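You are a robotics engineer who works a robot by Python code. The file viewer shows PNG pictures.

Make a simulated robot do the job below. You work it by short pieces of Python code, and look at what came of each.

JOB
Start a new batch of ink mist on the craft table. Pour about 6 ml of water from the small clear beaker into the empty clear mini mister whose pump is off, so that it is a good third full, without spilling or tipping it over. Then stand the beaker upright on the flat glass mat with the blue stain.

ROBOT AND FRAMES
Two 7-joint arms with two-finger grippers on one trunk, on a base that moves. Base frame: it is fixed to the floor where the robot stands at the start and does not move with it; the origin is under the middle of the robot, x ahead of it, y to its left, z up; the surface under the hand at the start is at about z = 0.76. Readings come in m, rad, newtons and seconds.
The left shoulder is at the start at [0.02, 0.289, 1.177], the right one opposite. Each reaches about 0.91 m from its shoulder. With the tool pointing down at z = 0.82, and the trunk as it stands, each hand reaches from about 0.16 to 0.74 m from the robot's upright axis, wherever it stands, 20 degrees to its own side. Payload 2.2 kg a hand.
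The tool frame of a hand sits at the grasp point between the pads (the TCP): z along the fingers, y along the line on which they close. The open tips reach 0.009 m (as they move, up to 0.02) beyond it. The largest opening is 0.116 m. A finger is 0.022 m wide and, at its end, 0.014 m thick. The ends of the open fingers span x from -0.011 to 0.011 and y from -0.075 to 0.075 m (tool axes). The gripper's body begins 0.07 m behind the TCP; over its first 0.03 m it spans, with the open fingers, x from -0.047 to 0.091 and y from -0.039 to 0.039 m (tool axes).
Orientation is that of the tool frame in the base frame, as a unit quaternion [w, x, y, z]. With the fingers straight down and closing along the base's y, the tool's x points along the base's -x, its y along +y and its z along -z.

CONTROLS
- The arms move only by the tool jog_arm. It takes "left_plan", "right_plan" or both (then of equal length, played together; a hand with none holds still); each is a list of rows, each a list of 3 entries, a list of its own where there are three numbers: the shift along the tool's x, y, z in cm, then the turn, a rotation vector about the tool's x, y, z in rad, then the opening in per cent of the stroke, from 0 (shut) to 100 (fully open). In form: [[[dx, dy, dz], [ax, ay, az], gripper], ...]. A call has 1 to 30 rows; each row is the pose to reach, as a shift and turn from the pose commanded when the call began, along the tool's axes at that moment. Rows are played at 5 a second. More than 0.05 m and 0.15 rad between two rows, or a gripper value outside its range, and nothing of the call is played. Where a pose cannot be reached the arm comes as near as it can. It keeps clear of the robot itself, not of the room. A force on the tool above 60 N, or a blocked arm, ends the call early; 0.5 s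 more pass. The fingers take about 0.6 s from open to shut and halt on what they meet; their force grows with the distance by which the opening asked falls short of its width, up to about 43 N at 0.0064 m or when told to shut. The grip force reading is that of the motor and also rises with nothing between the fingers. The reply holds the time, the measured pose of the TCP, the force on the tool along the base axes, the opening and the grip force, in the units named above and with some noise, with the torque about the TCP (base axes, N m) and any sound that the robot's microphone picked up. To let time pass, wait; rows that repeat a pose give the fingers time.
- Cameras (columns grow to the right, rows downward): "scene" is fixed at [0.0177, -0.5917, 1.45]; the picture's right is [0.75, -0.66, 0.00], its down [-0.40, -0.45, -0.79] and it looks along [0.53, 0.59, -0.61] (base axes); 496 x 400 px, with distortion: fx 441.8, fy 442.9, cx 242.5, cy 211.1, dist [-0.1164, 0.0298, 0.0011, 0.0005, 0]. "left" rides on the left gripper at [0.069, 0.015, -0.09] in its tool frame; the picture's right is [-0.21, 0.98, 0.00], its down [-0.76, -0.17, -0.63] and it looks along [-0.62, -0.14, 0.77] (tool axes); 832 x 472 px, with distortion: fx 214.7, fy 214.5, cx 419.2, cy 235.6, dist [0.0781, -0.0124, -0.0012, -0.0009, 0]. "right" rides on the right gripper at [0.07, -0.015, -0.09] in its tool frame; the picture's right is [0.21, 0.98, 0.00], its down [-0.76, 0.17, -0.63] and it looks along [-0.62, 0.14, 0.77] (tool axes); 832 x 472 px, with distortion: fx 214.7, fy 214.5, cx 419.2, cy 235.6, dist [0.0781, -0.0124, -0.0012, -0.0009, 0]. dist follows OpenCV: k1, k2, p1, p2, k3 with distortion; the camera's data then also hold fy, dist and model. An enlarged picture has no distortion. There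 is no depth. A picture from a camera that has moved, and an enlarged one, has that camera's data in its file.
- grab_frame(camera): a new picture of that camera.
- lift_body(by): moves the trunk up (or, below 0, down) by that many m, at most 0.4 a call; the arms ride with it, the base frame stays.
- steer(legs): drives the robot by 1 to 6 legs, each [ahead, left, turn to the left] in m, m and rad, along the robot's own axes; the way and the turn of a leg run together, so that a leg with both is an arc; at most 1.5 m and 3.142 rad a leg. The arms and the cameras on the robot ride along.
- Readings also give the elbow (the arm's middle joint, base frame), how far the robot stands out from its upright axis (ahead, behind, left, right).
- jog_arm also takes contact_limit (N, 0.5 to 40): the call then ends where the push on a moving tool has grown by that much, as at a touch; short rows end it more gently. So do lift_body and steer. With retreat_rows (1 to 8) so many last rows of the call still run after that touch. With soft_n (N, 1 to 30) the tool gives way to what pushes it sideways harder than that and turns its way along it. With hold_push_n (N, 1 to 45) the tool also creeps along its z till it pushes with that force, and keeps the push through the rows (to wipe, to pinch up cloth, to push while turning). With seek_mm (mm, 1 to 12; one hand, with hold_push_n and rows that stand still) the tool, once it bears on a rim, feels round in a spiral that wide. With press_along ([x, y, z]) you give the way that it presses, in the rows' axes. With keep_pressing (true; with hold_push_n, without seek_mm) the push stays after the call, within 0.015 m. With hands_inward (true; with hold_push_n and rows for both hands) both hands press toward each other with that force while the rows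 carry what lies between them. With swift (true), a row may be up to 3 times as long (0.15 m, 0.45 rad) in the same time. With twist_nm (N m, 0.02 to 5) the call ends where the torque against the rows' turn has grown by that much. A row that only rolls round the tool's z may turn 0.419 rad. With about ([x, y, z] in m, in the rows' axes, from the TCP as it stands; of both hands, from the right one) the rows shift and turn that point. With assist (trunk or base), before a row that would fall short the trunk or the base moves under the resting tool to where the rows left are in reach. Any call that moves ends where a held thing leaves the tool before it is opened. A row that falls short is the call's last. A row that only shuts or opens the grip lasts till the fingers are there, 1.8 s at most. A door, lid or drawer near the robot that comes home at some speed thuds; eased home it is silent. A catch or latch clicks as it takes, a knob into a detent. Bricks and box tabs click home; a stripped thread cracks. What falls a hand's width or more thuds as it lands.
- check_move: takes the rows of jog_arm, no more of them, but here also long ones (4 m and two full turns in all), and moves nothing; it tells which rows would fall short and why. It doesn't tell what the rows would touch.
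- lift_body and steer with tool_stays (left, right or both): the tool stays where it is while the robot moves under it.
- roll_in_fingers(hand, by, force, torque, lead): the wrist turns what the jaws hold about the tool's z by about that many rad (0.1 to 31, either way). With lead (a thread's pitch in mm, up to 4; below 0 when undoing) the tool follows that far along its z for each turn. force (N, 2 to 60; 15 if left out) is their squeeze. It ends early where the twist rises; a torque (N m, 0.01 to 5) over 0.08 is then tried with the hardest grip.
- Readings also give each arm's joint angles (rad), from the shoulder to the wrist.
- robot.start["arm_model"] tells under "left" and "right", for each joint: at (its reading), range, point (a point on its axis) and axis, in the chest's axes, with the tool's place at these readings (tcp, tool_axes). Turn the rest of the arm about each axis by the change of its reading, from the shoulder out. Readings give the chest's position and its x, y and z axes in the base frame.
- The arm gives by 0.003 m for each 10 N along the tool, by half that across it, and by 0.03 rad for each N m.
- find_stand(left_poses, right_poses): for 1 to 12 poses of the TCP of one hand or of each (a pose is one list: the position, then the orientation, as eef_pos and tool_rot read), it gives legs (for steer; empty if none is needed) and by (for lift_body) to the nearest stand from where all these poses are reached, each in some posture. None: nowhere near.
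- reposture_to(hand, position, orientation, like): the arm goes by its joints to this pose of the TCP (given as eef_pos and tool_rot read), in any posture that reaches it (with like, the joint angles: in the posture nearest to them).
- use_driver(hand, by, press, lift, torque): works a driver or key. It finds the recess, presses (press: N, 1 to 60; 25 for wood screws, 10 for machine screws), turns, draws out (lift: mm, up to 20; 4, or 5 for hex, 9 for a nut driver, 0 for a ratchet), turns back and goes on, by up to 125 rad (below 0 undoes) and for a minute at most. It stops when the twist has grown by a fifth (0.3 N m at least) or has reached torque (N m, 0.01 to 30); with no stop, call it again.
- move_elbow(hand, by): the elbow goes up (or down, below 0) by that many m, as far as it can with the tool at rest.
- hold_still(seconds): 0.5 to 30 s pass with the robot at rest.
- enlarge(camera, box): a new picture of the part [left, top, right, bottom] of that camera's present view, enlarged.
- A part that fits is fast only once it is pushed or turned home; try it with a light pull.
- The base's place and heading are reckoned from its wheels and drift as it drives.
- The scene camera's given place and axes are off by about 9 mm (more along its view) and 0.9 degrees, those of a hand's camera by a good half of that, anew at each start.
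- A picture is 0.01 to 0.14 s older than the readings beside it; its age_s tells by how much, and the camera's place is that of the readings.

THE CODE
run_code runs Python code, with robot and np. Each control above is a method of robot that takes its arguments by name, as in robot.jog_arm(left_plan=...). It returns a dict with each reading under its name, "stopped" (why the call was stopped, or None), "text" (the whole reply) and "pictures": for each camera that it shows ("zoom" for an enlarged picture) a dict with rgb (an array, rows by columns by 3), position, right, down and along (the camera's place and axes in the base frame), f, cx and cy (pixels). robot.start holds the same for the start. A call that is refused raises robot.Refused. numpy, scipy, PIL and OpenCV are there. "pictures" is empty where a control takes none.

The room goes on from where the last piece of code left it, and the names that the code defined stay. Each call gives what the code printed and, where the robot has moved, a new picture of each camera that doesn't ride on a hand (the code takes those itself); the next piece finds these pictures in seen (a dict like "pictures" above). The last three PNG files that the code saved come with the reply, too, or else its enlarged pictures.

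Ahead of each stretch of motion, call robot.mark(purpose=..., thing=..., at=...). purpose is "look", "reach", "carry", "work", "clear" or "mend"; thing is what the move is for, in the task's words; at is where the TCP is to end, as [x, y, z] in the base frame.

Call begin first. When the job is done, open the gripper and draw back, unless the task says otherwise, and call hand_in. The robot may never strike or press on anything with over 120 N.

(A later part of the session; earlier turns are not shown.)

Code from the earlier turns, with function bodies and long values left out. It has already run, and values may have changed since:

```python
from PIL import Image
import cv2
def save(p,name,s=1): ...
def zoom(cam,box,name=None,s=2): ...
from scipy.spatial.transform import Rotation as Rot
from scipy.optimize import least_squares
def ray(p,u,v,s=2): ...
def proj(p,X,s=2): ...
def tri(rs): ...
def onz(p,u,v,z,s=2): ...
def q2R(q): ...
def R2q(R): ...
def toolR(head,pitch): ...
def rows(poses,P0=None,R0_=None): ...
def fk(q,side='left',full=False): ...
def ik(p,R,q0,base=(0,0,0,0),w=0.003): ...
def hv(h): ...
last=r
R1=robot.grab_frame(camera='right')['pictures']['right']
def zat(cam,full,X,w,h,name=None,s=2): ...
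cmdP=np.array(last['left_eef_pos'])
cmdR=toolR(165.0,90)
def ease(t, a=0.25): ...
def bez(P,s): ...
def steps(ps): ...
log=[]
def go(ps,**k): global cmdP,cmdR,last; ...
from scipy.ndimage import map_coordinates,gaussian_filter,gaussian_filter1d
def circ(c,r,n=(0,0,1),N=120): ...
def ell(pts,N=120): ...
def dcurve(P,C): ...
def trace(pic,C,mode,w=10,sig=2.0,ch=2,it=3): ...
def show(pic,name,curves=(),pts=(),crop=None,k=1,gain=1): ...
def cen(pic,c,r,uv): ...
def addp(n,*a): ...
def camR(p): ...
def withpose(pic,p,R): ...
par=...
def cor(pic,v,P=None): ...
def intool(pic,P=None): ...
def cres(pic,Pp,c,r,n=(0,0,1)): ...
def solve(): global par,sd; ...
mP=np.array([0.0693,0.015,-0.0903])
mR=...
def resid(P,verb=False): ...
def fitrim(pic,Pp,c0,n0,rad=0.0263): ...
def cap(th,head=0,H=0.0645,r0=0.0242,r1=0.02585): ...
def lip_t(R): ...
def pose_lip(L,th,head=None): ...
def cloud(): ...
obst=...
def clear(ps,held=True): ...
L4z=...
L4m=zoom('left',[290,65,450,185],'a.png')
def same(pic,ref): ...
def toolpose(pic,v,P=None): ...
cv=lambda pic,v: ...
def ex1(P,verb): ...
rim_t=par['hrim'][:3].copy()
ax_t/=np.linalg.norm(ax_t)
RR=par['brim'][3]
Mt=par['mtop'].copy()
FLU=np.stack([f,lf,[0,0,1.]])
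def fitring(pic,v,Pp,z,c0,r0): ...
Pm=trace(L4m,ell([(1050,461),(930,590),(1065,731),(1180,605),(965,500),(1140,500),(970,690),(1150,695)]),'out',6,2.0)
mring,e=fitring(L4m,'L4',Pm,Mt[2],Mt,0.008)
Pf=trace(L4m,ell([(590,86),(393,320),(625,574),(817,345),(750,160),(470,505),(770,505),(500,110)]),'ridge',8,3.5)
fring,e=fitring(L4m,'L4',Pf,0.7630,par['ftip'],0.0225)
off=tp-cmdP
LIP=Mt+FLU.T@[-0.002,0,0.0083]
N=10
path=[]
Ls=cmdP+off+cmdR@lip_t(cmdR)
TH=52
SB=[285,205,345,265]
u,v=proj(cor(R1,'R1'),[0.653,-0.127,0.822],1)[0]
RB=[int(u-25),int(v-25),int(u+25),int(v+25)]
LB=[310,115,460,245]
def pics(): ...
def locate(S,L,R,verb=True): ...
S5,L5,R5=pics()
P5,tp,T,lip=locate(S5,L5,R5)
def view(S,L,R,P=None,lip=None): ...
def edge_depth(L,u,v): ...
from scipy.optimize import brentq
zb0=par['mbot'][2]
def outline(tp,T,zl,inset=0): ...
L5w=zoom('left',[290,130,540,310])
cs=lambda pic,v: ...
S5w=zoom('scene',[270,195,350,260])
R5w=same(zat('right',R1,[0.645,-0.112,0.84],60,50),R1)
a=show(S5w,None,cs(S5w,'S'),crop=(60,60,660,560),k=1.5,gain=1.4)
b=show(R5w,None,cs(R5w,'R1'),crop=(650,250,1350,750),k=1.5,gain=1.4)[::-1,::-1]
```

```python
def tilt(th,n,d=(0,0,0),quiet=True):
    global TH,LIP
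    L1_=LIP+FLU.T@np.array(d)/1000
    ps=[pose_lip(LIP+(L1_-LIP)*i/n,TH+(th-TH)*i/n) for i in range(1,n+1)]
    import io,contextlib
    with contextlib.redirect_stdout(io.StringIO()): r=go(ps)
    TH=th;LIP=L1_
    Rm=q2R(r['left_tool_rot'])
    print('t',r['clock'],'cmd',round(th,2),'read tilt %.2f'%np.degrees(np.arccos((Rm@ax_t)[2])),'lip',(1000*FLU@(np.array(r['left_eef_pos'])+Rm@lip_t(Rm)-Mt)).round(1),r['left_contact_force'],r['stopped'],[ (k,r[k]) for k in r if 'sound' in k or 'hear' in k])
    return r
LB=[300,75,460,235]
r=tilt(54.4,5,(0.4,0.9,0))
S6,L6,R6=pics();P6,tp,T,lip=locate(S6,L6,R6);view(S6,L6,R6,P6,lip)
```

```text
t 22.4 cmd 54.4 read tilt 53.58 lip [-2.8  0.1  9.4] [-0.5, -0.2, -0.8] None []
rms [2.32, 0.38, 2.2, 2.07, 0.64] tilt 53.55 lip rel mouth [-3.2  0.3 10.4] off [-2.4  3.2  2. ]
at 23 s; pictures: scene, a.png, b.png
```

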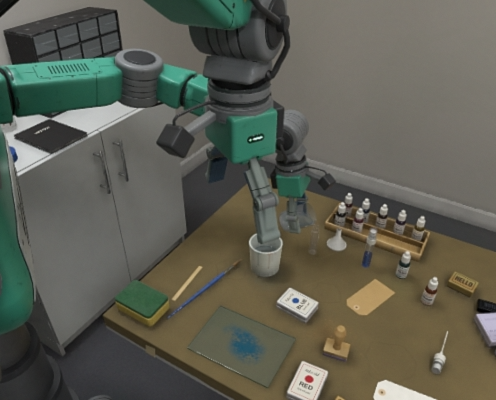

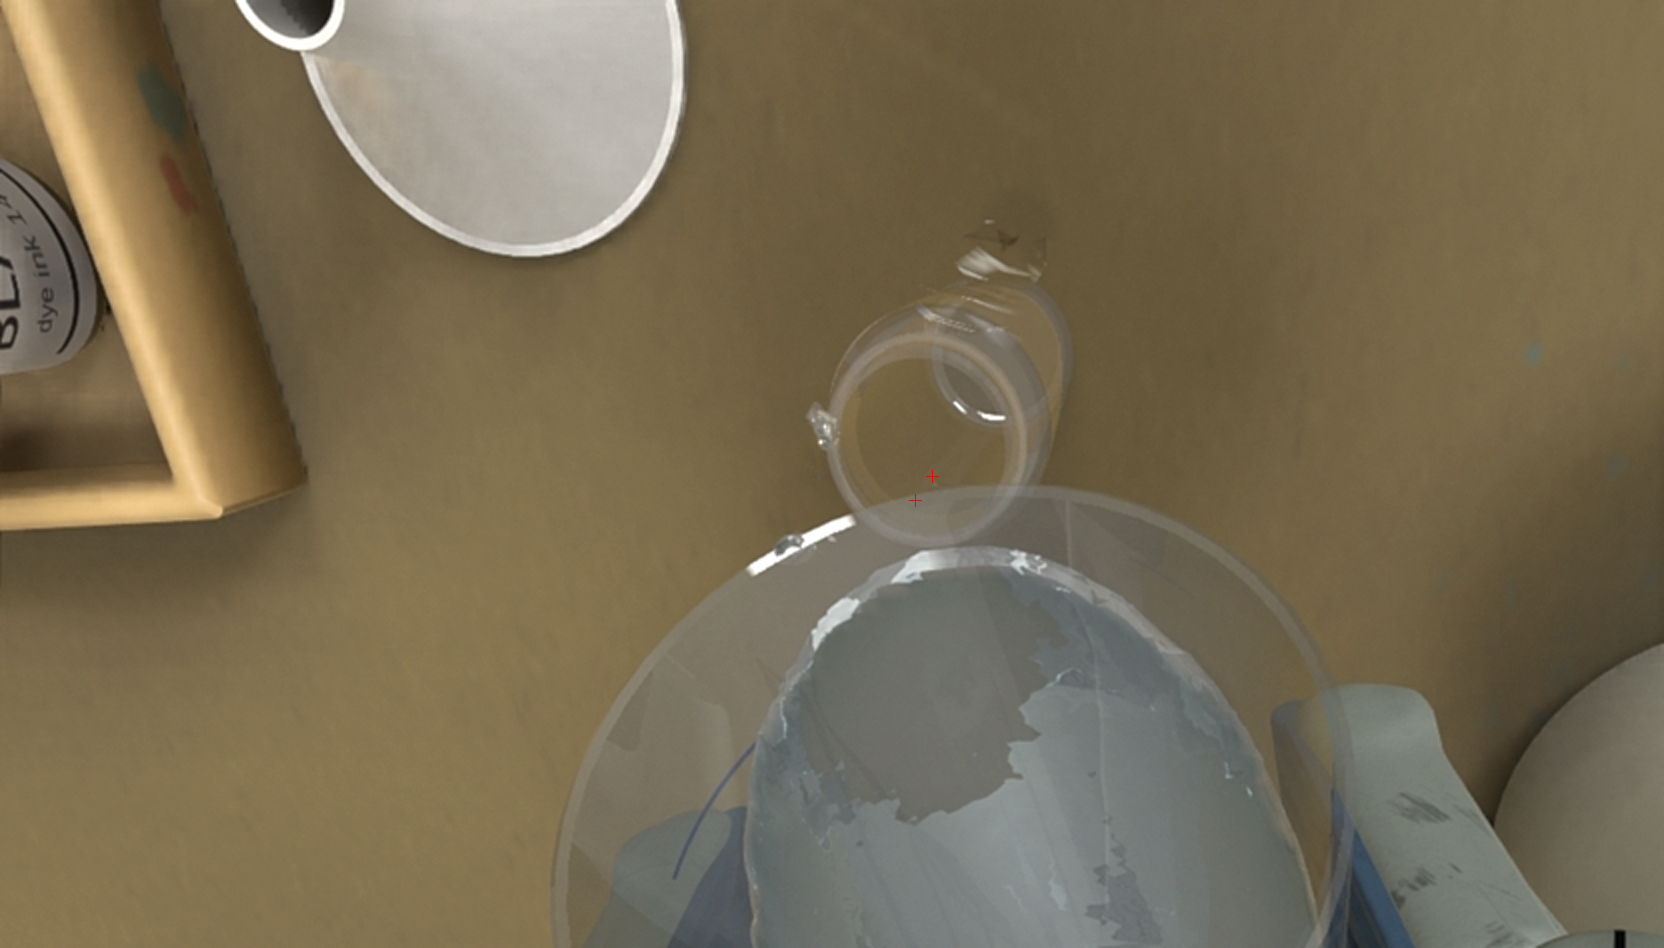

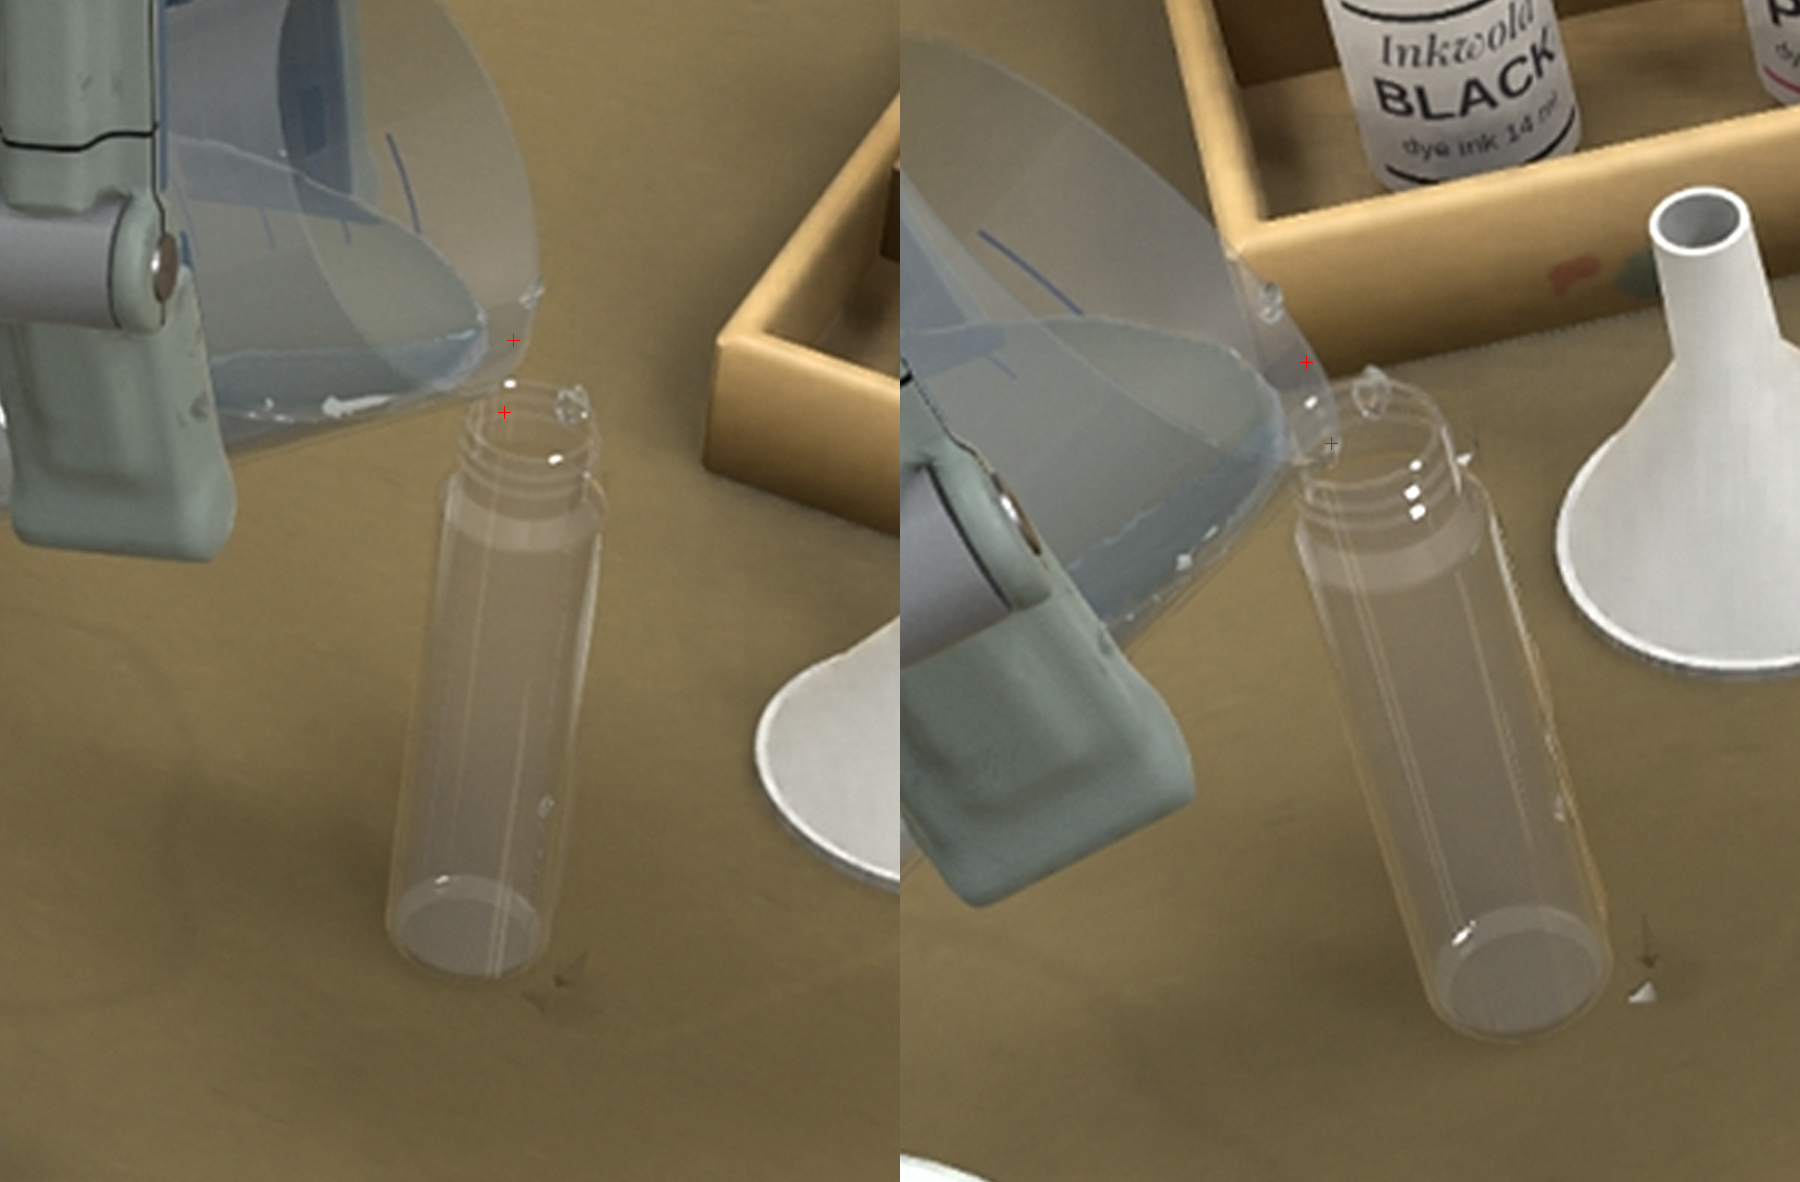

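```python
print(last['text'])
S7,L7,R7=pics();print(L6['position'],L7['position'],L6['along'],L7['along'],S6['age_s'],L6['age_s'])
view(S7,L7,R7)
L7z=zoom('left',[355,100,435,180],'c.png')
```

```text
clock: 22.4
left_eef_pos: [0.6363, -0.0913, 0.8529]
left_tool_rot: [0.052, 0.84, -0.534, 0.078]
left_contact_force: [-0.5, -0.2, -0.8]
left_ft_torque: [-0.02, 0.0, -0.01]
left_finger_gap: 0.0471
left_grasp_force: 24.4
left_joint angles: [1.477, 0.225, 1.379, 1.105, 1.58, 1.15, 0.016]
left_elbow: [0.4543, 0.2273, 1.1367]
right_eef_pos: [0.2949, -0.2723, 1.154]
right_tool_rot: [-0.001, 0.13, 0.992, 0.002]
right_contact_force: [-0.1, -0.2, 0.4]
right_ft_torque: [-0.02, 0.02, -0.03]
right_finger_gap: 0.1141
right_grasp_force: 0.1
right_joint angles: [2.971, 0.23, 0.483, 2.136, -0.34, -0.983, 0.651]
right_elbow: [0.0136, -0.3748, 1.5256]
left joints allow a turn about the tool's z of: [2.967, -2.967]
trunk travel left (down, up): [-0.321, 0.169]
robot x, y, heading: [-0.0007, 0.0027, -0.263]
stands out: [0.679, 0.313, 0.417, 0.429]
chest position: [0.0052, -0.0025, 1.1768]
chest axes: [[0.9662, -0.2578, -0.0042], [0.2578, 0.9662, 0.0004], [0.004, -0.0015, 1.0]]
[ 0.6443 -0.1435  0.9547] [ 0.6442 -0.1436  0.9547] [-0.0758  0.4754 -0.8765] [-0.0755  0.4754 -0.8765] 0.024 0.039
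at 23 s; pictures: a.png, b.png, c.png
```

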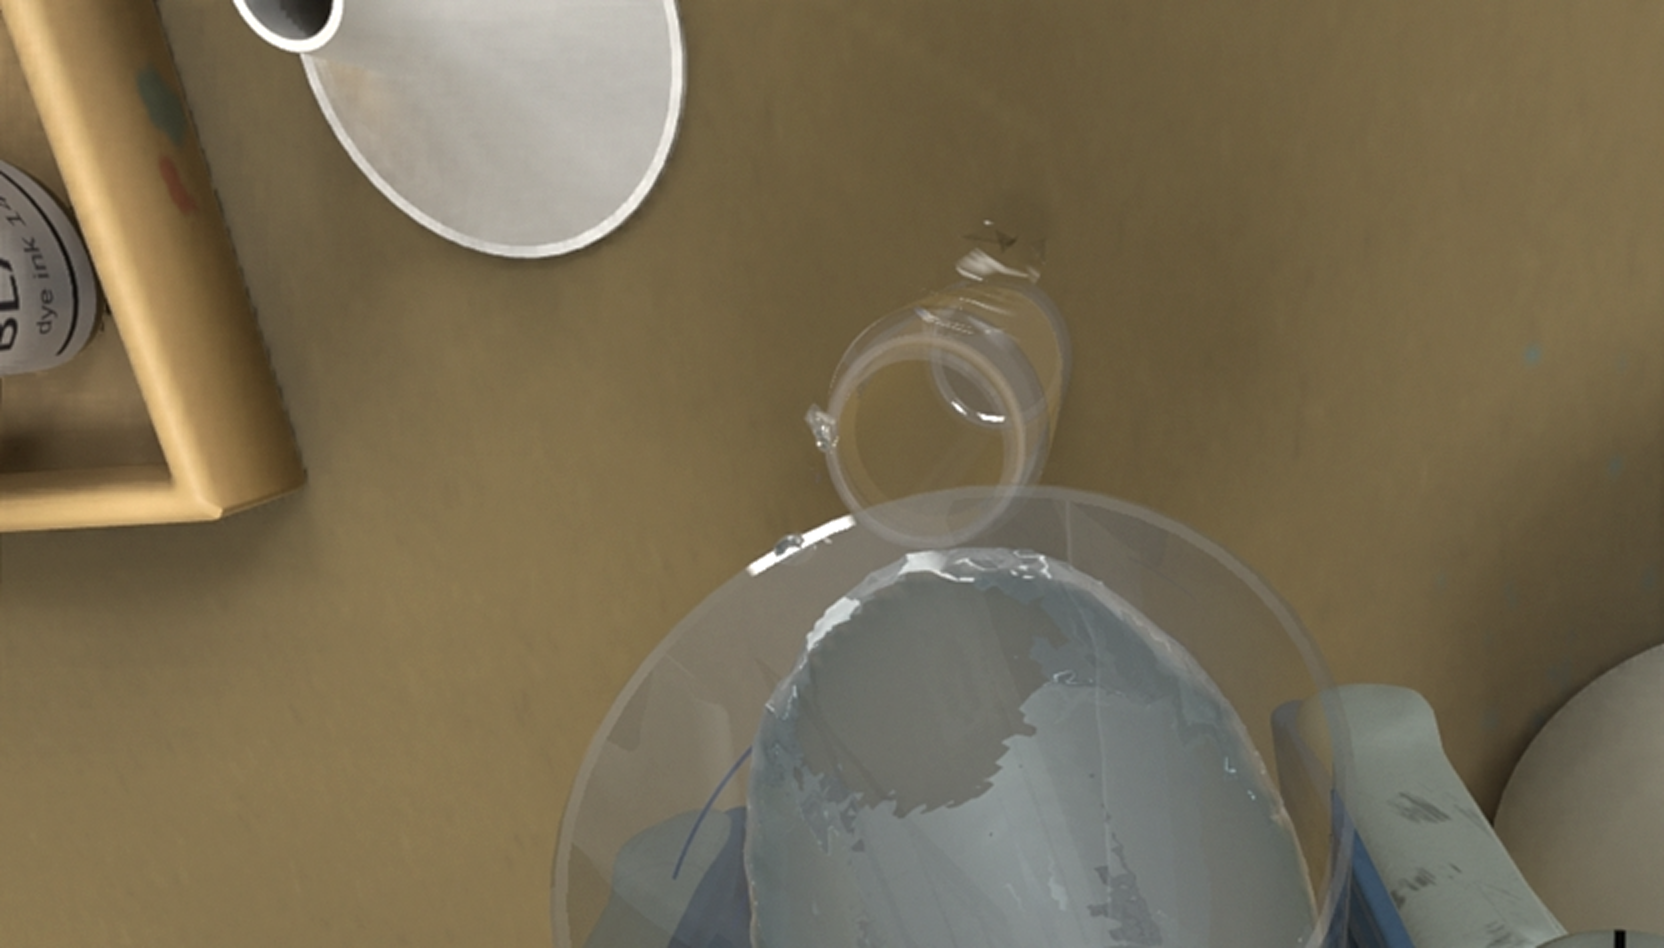

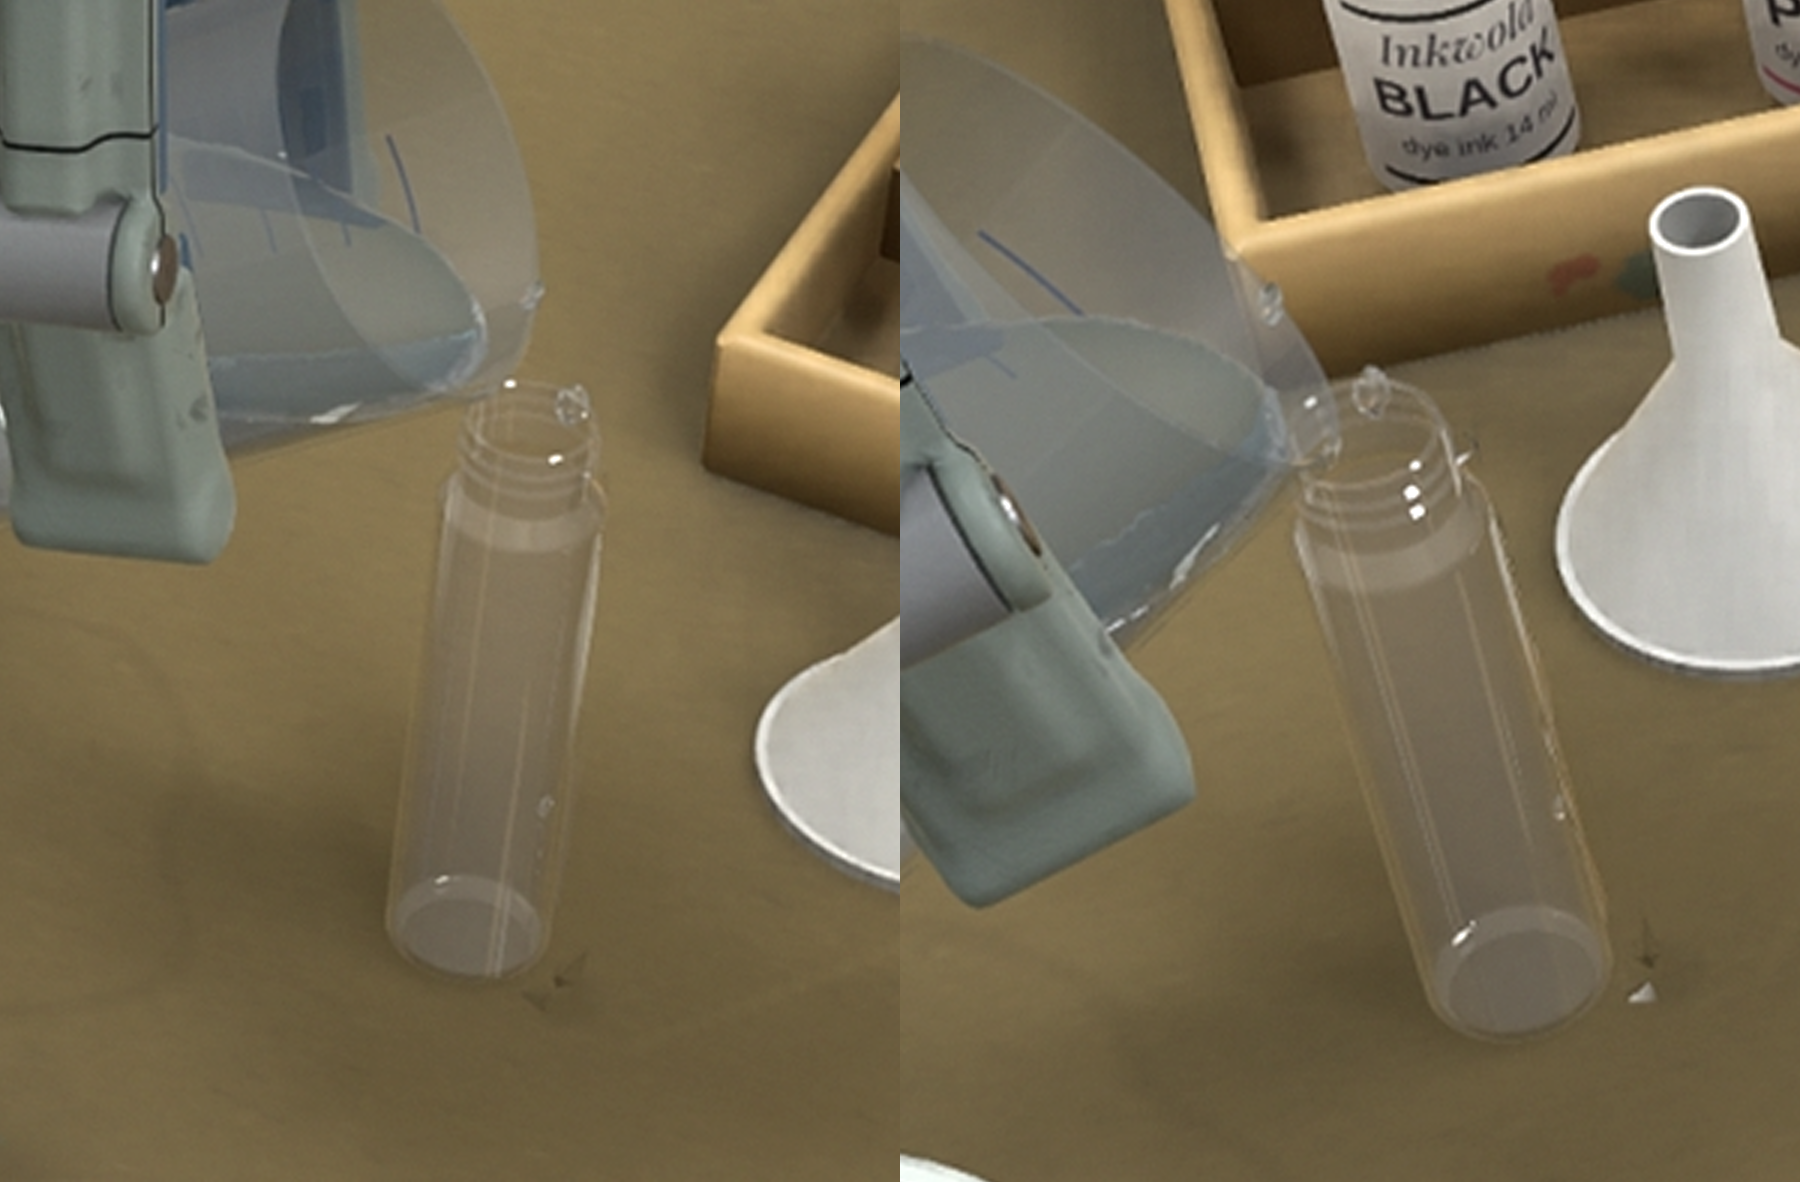

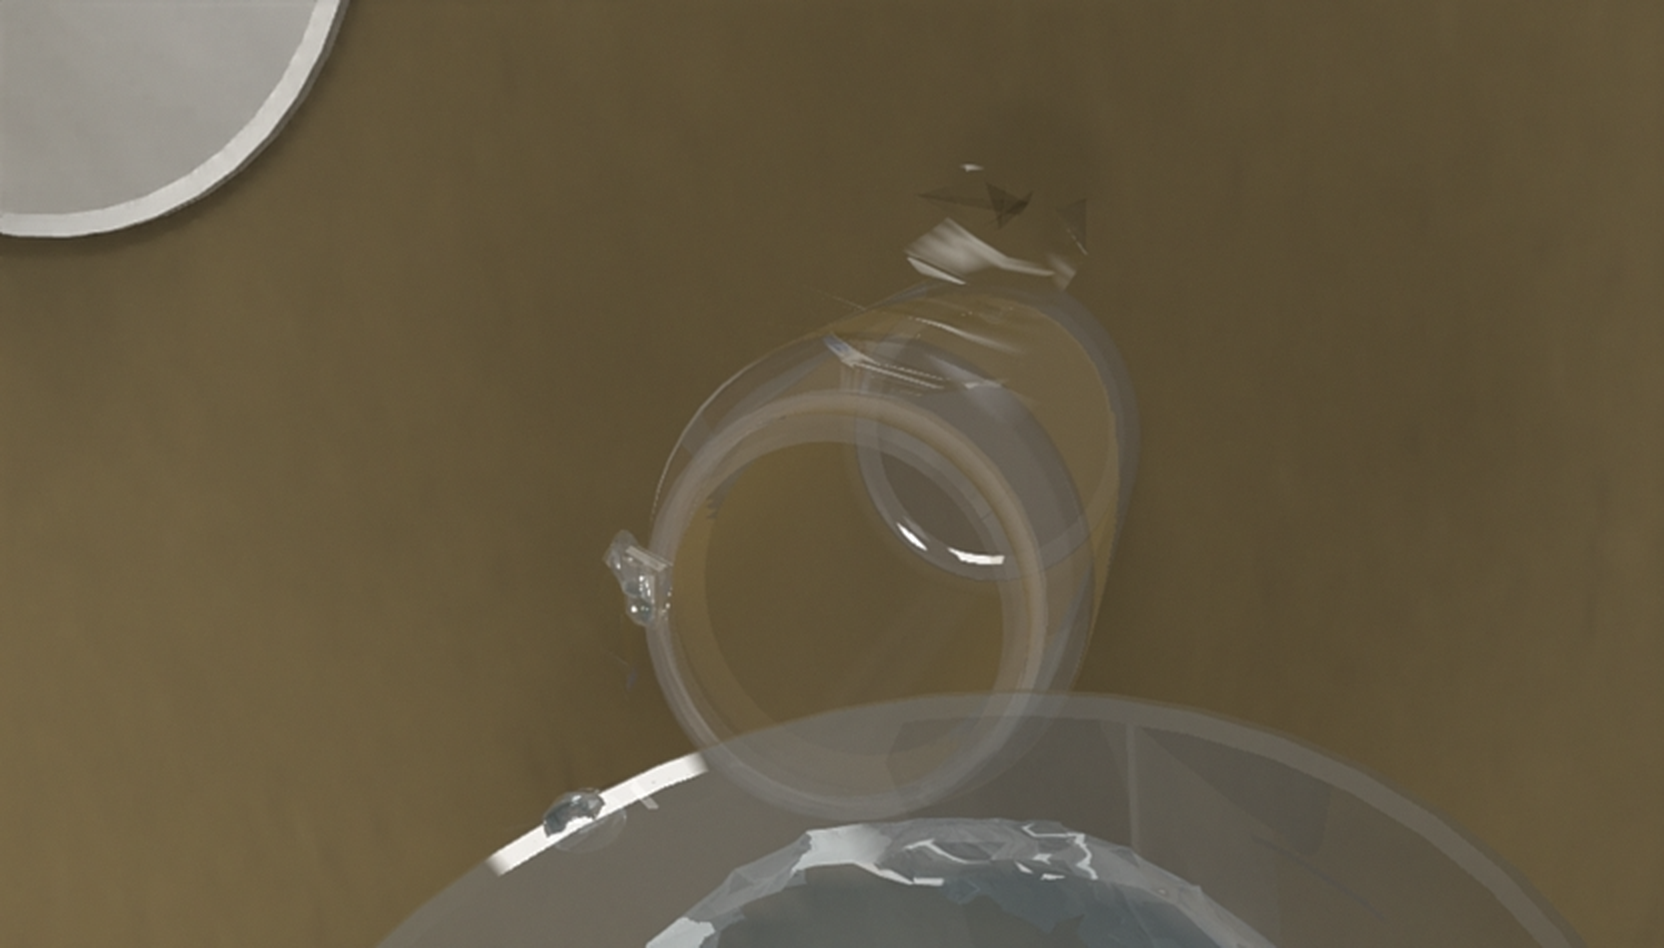

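```python
P7,tp,T,lip=locate(S7,L7,R7)
cs=lambda pic,v:[proj(cor(pic,v,P7),X) for X in (circ(tp+T@rim_t,RR,T@ax_t),circ(mring[:3],mring[3],N=40),circ(fring[:3],fring[3]),circ(par['ftip'][:3],par['ftip'][3],N=30))]
show(L7,'a.png',cs(L7,'Lx'),gain=1.2)
a=show(S7,None,cs(S7,'S'),crop=(250,0,950,600),k=1.4,gain=1.3);b=show(R7,None,cs(R7,'R1'),crop=(500,340,1200,940),k=1.4,gain=1.3)[::-1,::-1]
Image.fromarray(np.hstack([a[:839],b[:839]])).save('b.png')
sS=lambda u,v:ray(cor(S7,'S'),u/1.5+150,v/1.5);sR=lambda u,v:ray(cor(R7,'R1'),1160-(u-900)/1.5,868-v/1.5)
for nm,a_,b_ in [('walldrop',(545,805),(1558,808)),('rimdrop',(572,405),(1370,390)),('lipdrop',(533,293),(1270,300))]:
    X,e=tri([sS(*a_),sR(*b_)]);print(nm,1000*FLU@(X-Mt),e)
for p,R,r in log:
    Rm=q2R(r['left_tool_rot']);t_,Rt=fk(r['left_joint angles'])
    print(r['clock'],r['left_joint angles'],(1000*FLU@(np.array(r['left_eef_pos'])-p)).round(1),np.degrees(FLU@Rot.from_matrix(Rm@R.T).as_rotvec()).round(2),r['chest position'],r['right_eef_pos'])
for L in (L5,L6,L7):
    it=withpose(L,mP,mR);T_=camR(L)@mR.T;p_=L['position']-T_@mP;print(1000*FLU@(p_+T_@lip_t(T_)-Mt),np.degrees(np.arccos((T_@ax_t)[2])))
g=lambda p:cv2.cvtColor(np.asarray(p['rgb']).astype(np.uint8),cv2.COLOR_RGB2GRAY).astype(np.float32)
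d1=np.clip(128+5*(g(S7)*g(S5)[250:].mean()/g(S7)[250:].mean()-g(S5)),0,255)[80:394,130:370];d2=np.clip(128+5*(g(R7)*g(R5)[:100].mean()/g(R7)[:100].mean()-g(R5)),0,255)[30:344,280:520][::-1,::-1]
Image.fromarray(cv2.resize(np.hstack([d1,d2]).astype(np.uint8),None,fx=3,fy=3,interpolation=cv2.INTER_CUBIC)).save('c.png')
```

```text
rms [4.68, 0.45, 1.34, 1.86, 0.26] tilt 53.74 lip rel mouth [-3.3  1.1  9. ] off [-1.3  3.9  0.8]
walldrop [  7.8837  -2.418  -53.4439] [0.0, 0.0]
rimdrop [ 2.8451  9.809  -3.8753] [0.0002, 0.0002]
lipdrop [-3.5741 11.419   9.2621] [0.0002, 0.0002]
7.7 [1.084, 1.087, 1.471, 1.859, 0.953, 0.009, 0.22] [-2.5 -0.1  0.8] [-0.07  0.17  0.4 ] [0.0035, 0.001, 1.1762] [0.2953, -0.2705, 1.1531]
11.6 [1.044, 0.869, 1.487, 1.634, 0.944, -0.017, 0.222] [-2.4 -1.1  0. ] [-0.08 -0.13 -0.13] [0.0035, 0.0005, 1.1763] [0.2952, -0.2704, 1.1531]
12.8 [1.009, 0.871, 1.536, 1.641, 0.935, 0.01, 0.209] [-2.3 -1.1  0.1] [ 0.23 -0.01  0.33] [0.0037, 0.0005, 1.1762] [0.2953, -0.2705, 1.1531]
17.9 [1.442, 0.396, 1.401, 1.347, 1.449, 0.901, 0.12] [-2.4  0.4  0.4] [-0.15  0.26  0.06] [0.0051, -0.002, 1.1768] [0.2949, -0.2718, 1.1541]
20.6 [1.471, 0.251, 1.379, 1.154, 1.552, 1.101, 0.044] [-1.4 -1.2 -1.6] [ 0.17 -0.09  0.01] [0.0052, -0.0024, 1.1768] [0.2949, -0.2722, 1.154]
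22.4 [1.477, 0.225, 1.379, 1.105, 1.58, 1.15, 0.016] [-3.6 -1.5  1. ] [-0.23 -0.16  0.09] [0.0052, -0.0025, 1.1768] [0.2949, -0.2723, 1.154]
[-1.8929 -2.0178  6.3856] 51.30995135359611
[-3.4976 -0.0851  9.4991] 53.63870143472594
[-3.4384 -0.2066  9.4998] 53.63575026554333
at 23 s; pictures: a.png, b.png, c.png
```

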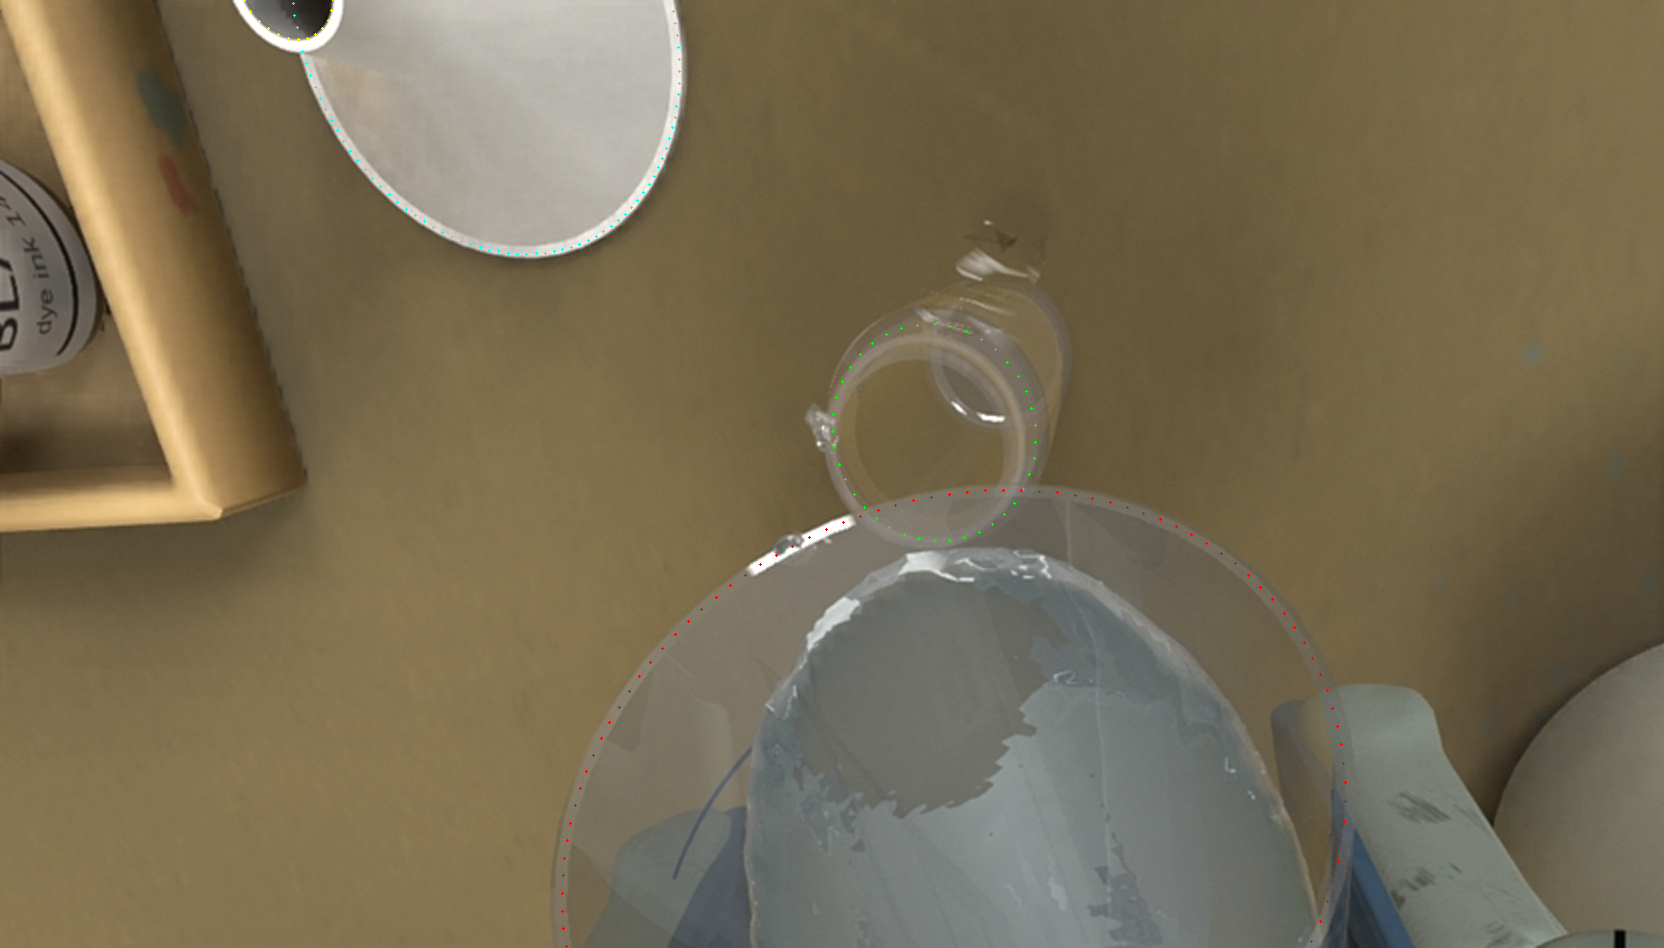

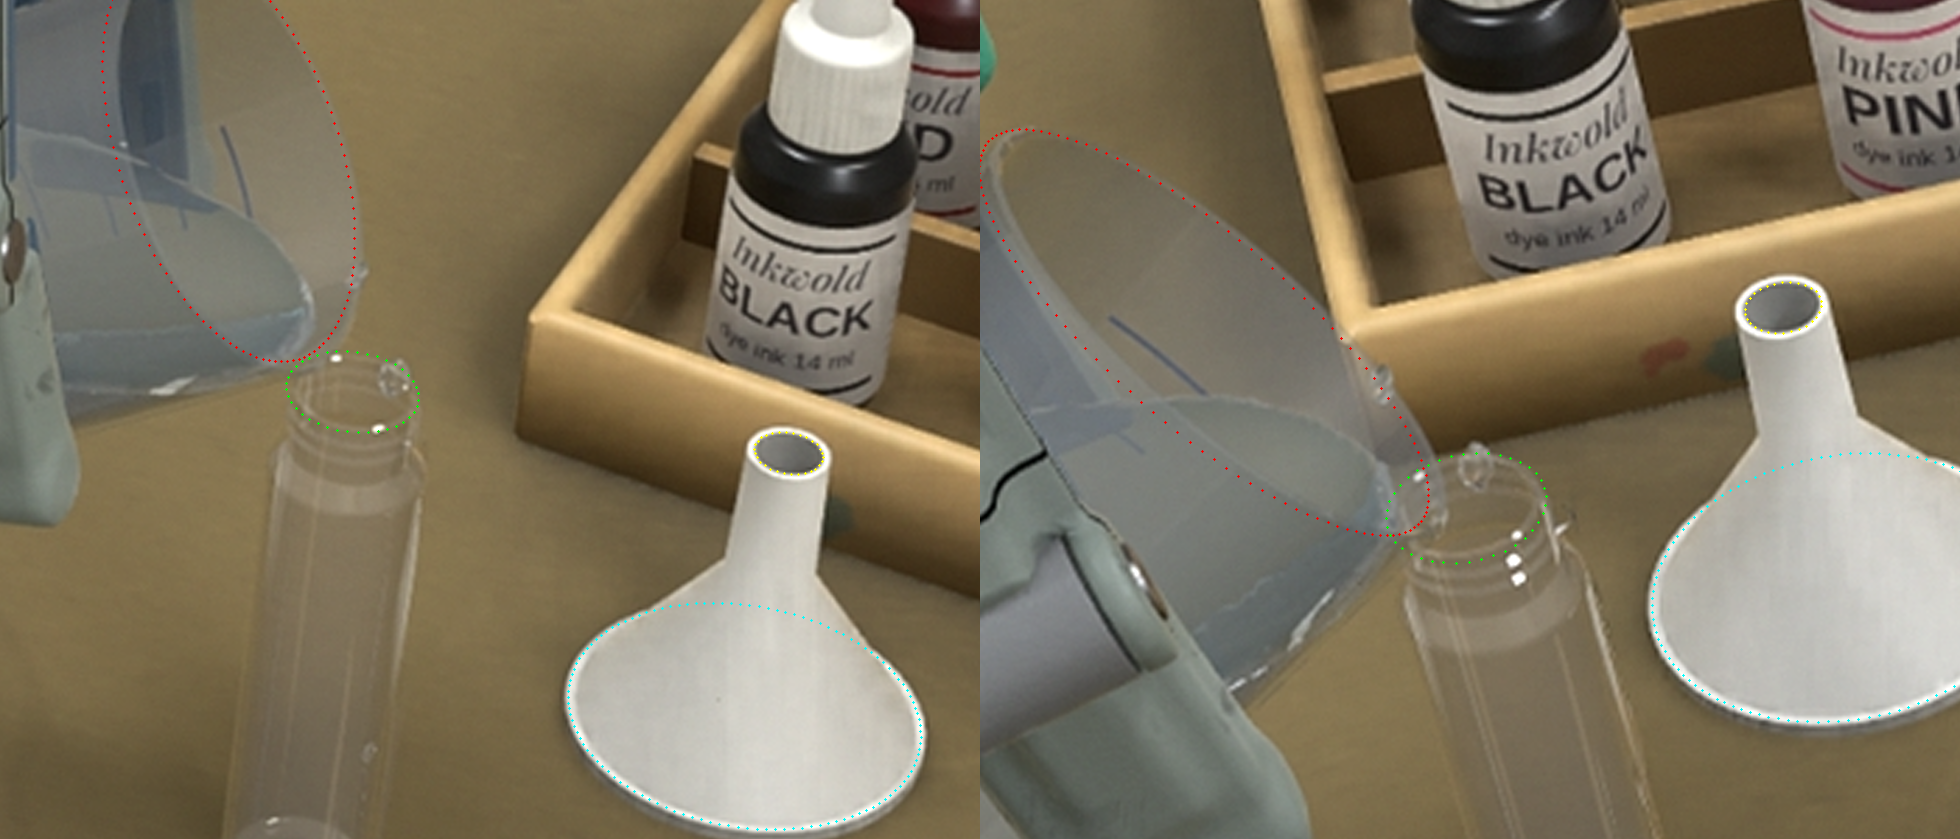

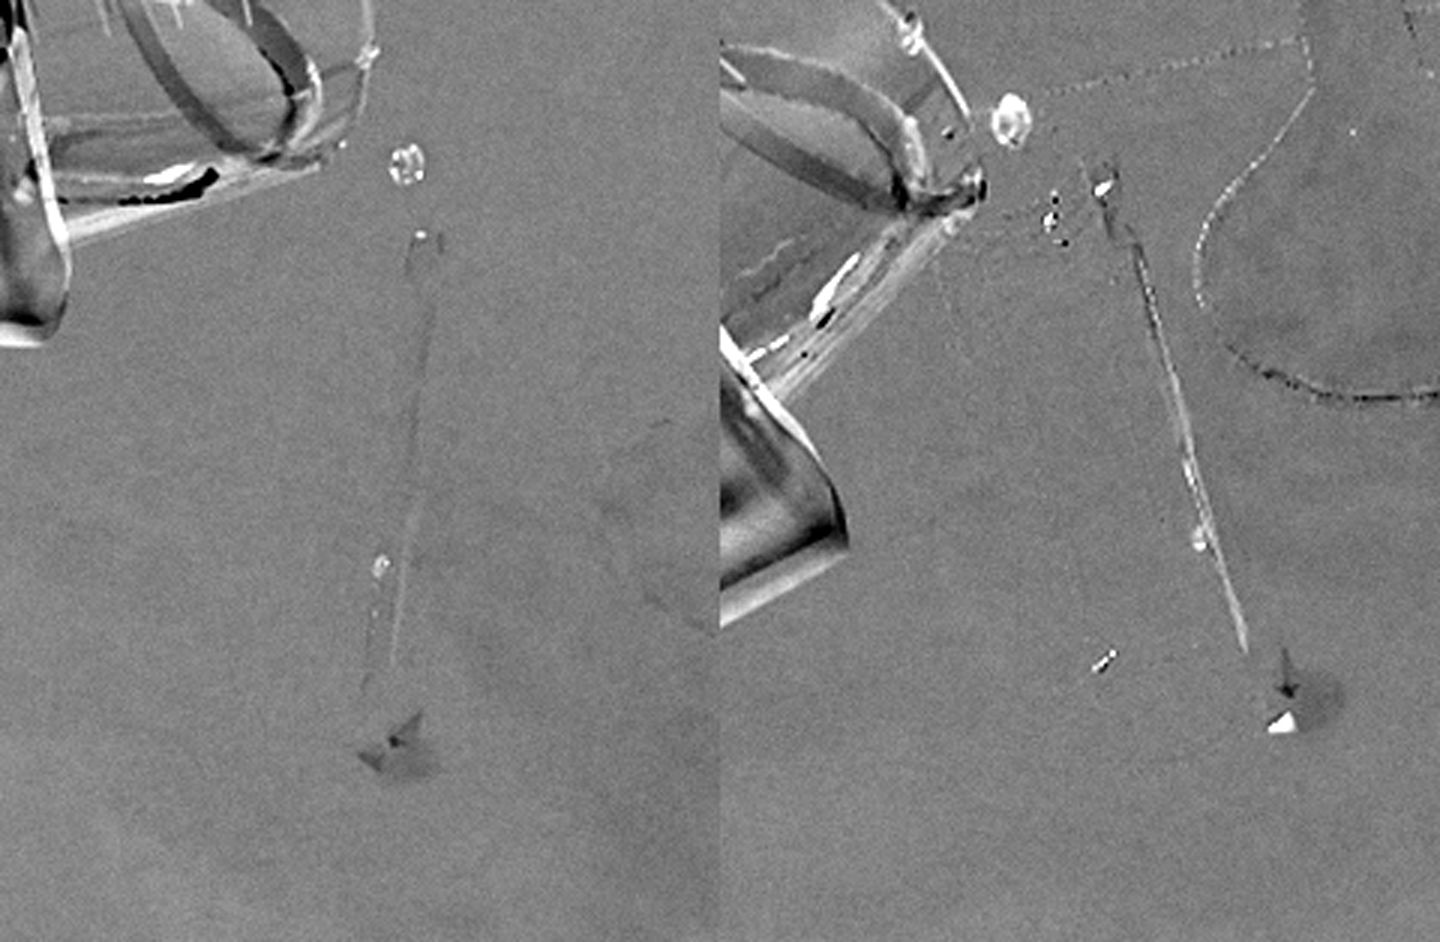

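```python
import io,contextlib
def tilt(th,n,d=(0,0,0),a=0.5):
    global TH,LIP
    L1_=LIP+FLU.T@np.array(d)/1000
    ss=[ease(i/n,a) if a else i/n for i in range(1,n+1)]
    ps=[pose_lip(LIP+(L1_-LIP)*s,TH+(th-TH)*s) for s in ss]
    with contextlib.redirect_stdout(io.StringIO()): r=go(ps)
    TH=th;LIP=L1_
    Rm=q2R(r['left_tool_rot'])
    print('t',r['clock'],'cmd',round(th,2),'read tilt %.2f'%np.degrees(np.arccos((Rm@ax_t)[2])),'lip',(1000*FLU@(np.array(r['left_eef_pos'])+Rm@lip_t(Rm)-Mt)).round(1),r['left_contact_force'],r['stopped'],r['left_joint angles'])
    return r
def locate2(S,L,R):
    P=dict(par);P['vLx']=par['vL4'].copy();tp,T=toolpose(L,'Lx',P)
    def ridge(pic,sg):
        im=np.asarray(pic['rgb']).astype(float)[:,:,2];return np.clip(gaussian_filter(im,sg)-gaussian_filter(im,sg*2.5),-4,4)
    rS,rR=ridge(S,0.7),ridge(R,0.9);cS,cR,cL=cor(S,'S'),cor(R,'R1'),cor(L,'Lx',P)
    bl=gaussian_filter(np.asarray(L['rgb']).astype(float)[:,:,2],0.7)
    X=circ(tp+T@rim_t,RR,T@ax_t)
    sm=lambda im,cam,X:map_coordinates(im,proj(cam,X,1)[:,::-1].T,order=1,cval=0)
    def sc(d):
        m=[sm(bl,cL,circ(mring[:3]-d,rr,N=48)) for rr in (0.0066,0.0075,0.0084)]
        return sm(rS,cS,X+d).mean()+sm(rR,cR,X+d).mean()+0.15*np.clip(m[1]-(m[0]+m[2])/2,-15,15).mean()
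    gr=np.arange(-3,3.1,0.6)/1000
    d0=max(([x,y,z] for x in gr for y in gr for z in gr),key=lambda d:sc(np.array(d)))
    from scipy.optimize import minimize
    s=minimize(lambda d:-sc(d/1000),np.array(d0)*1000,method='Powell');d=s.x/1000
    P['vLx'][:3]+=d;tp,T=toolpose(L,'Lx',P);lip=tp+T@lip_t(T)
    print('score %.2f'%-s.fun,'d',s.x.round(1),'tilt %.2f'%np.degrees(np.arccos((T@ax_t)[2])),'lip rel mouth',(1000*FLU@(lip-mring[:3])).round(1))
    return P,tp,T,lip
_=locate2(S5,L5,R5);P7,tp,T,lip=locate2(S7,L7,R7)
rel=1000*FLU@(lip-mring[:3]);d=np.array([-2.8,0,7.3])-rel;print(d)
d=np.clip(d,[-0.8,-0.6,-3.2],[0.5,0.5,0])
r=tilt(54.4,6,d)
S8,L8,R8=pics();view(S8,L8,R8)
P8,tp,T,lip=locate2(S8,L8,R8)
def diff(S,R,Sr=S5,Rr=R5):
    d1=np.clip(128+5*(g(S)*np.median(g(Sr)[250:])/np.median(g(S)[250:])-g(Sr)),0,255)[80:394,80:370];d2=np.clip(128+5*(g(R)*np.median(g(Rr)[:100])/np.median(g(R)[:100])-g(Rr)),0,255)[30:344,280:570][::-1,::-1]
    Image.fromarray(cv2.resize(np.hstack([d1,d2]).astype(np.uint8),None,fx=2.5,fy=2.5,interpolation=cv2.INTER_CUBIC)).save('c.png')
diff(S8,R8)
```

```text
score 5.58 d [0.4 0.6 1.6] tilt 51.42 lip rel mouth [-2.3 -1.1  8.3]
score 4.19 d [ 0.6 -1.   0.2] tilt 53.75 lip rel mouth [-2.4  0.2 10. ]
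[-0.4146 -0.2465 -2.7478]
t 24.3 cmd 54.4 read tilt 53.59 lip [-2.5 -0.3  4.9] [0.1, 0.4, -0.9] None [1.471, 0.22, 1.377, 1.094, 1.58, 1.145, 0.01]
score 3.77 d [ 3.3  1.3 -2.7] tilt 53.73 lip rel mouth [-1.7  3.4  3.6]
at 25 s; pictures: scene, a.png, b.png, c.png
```

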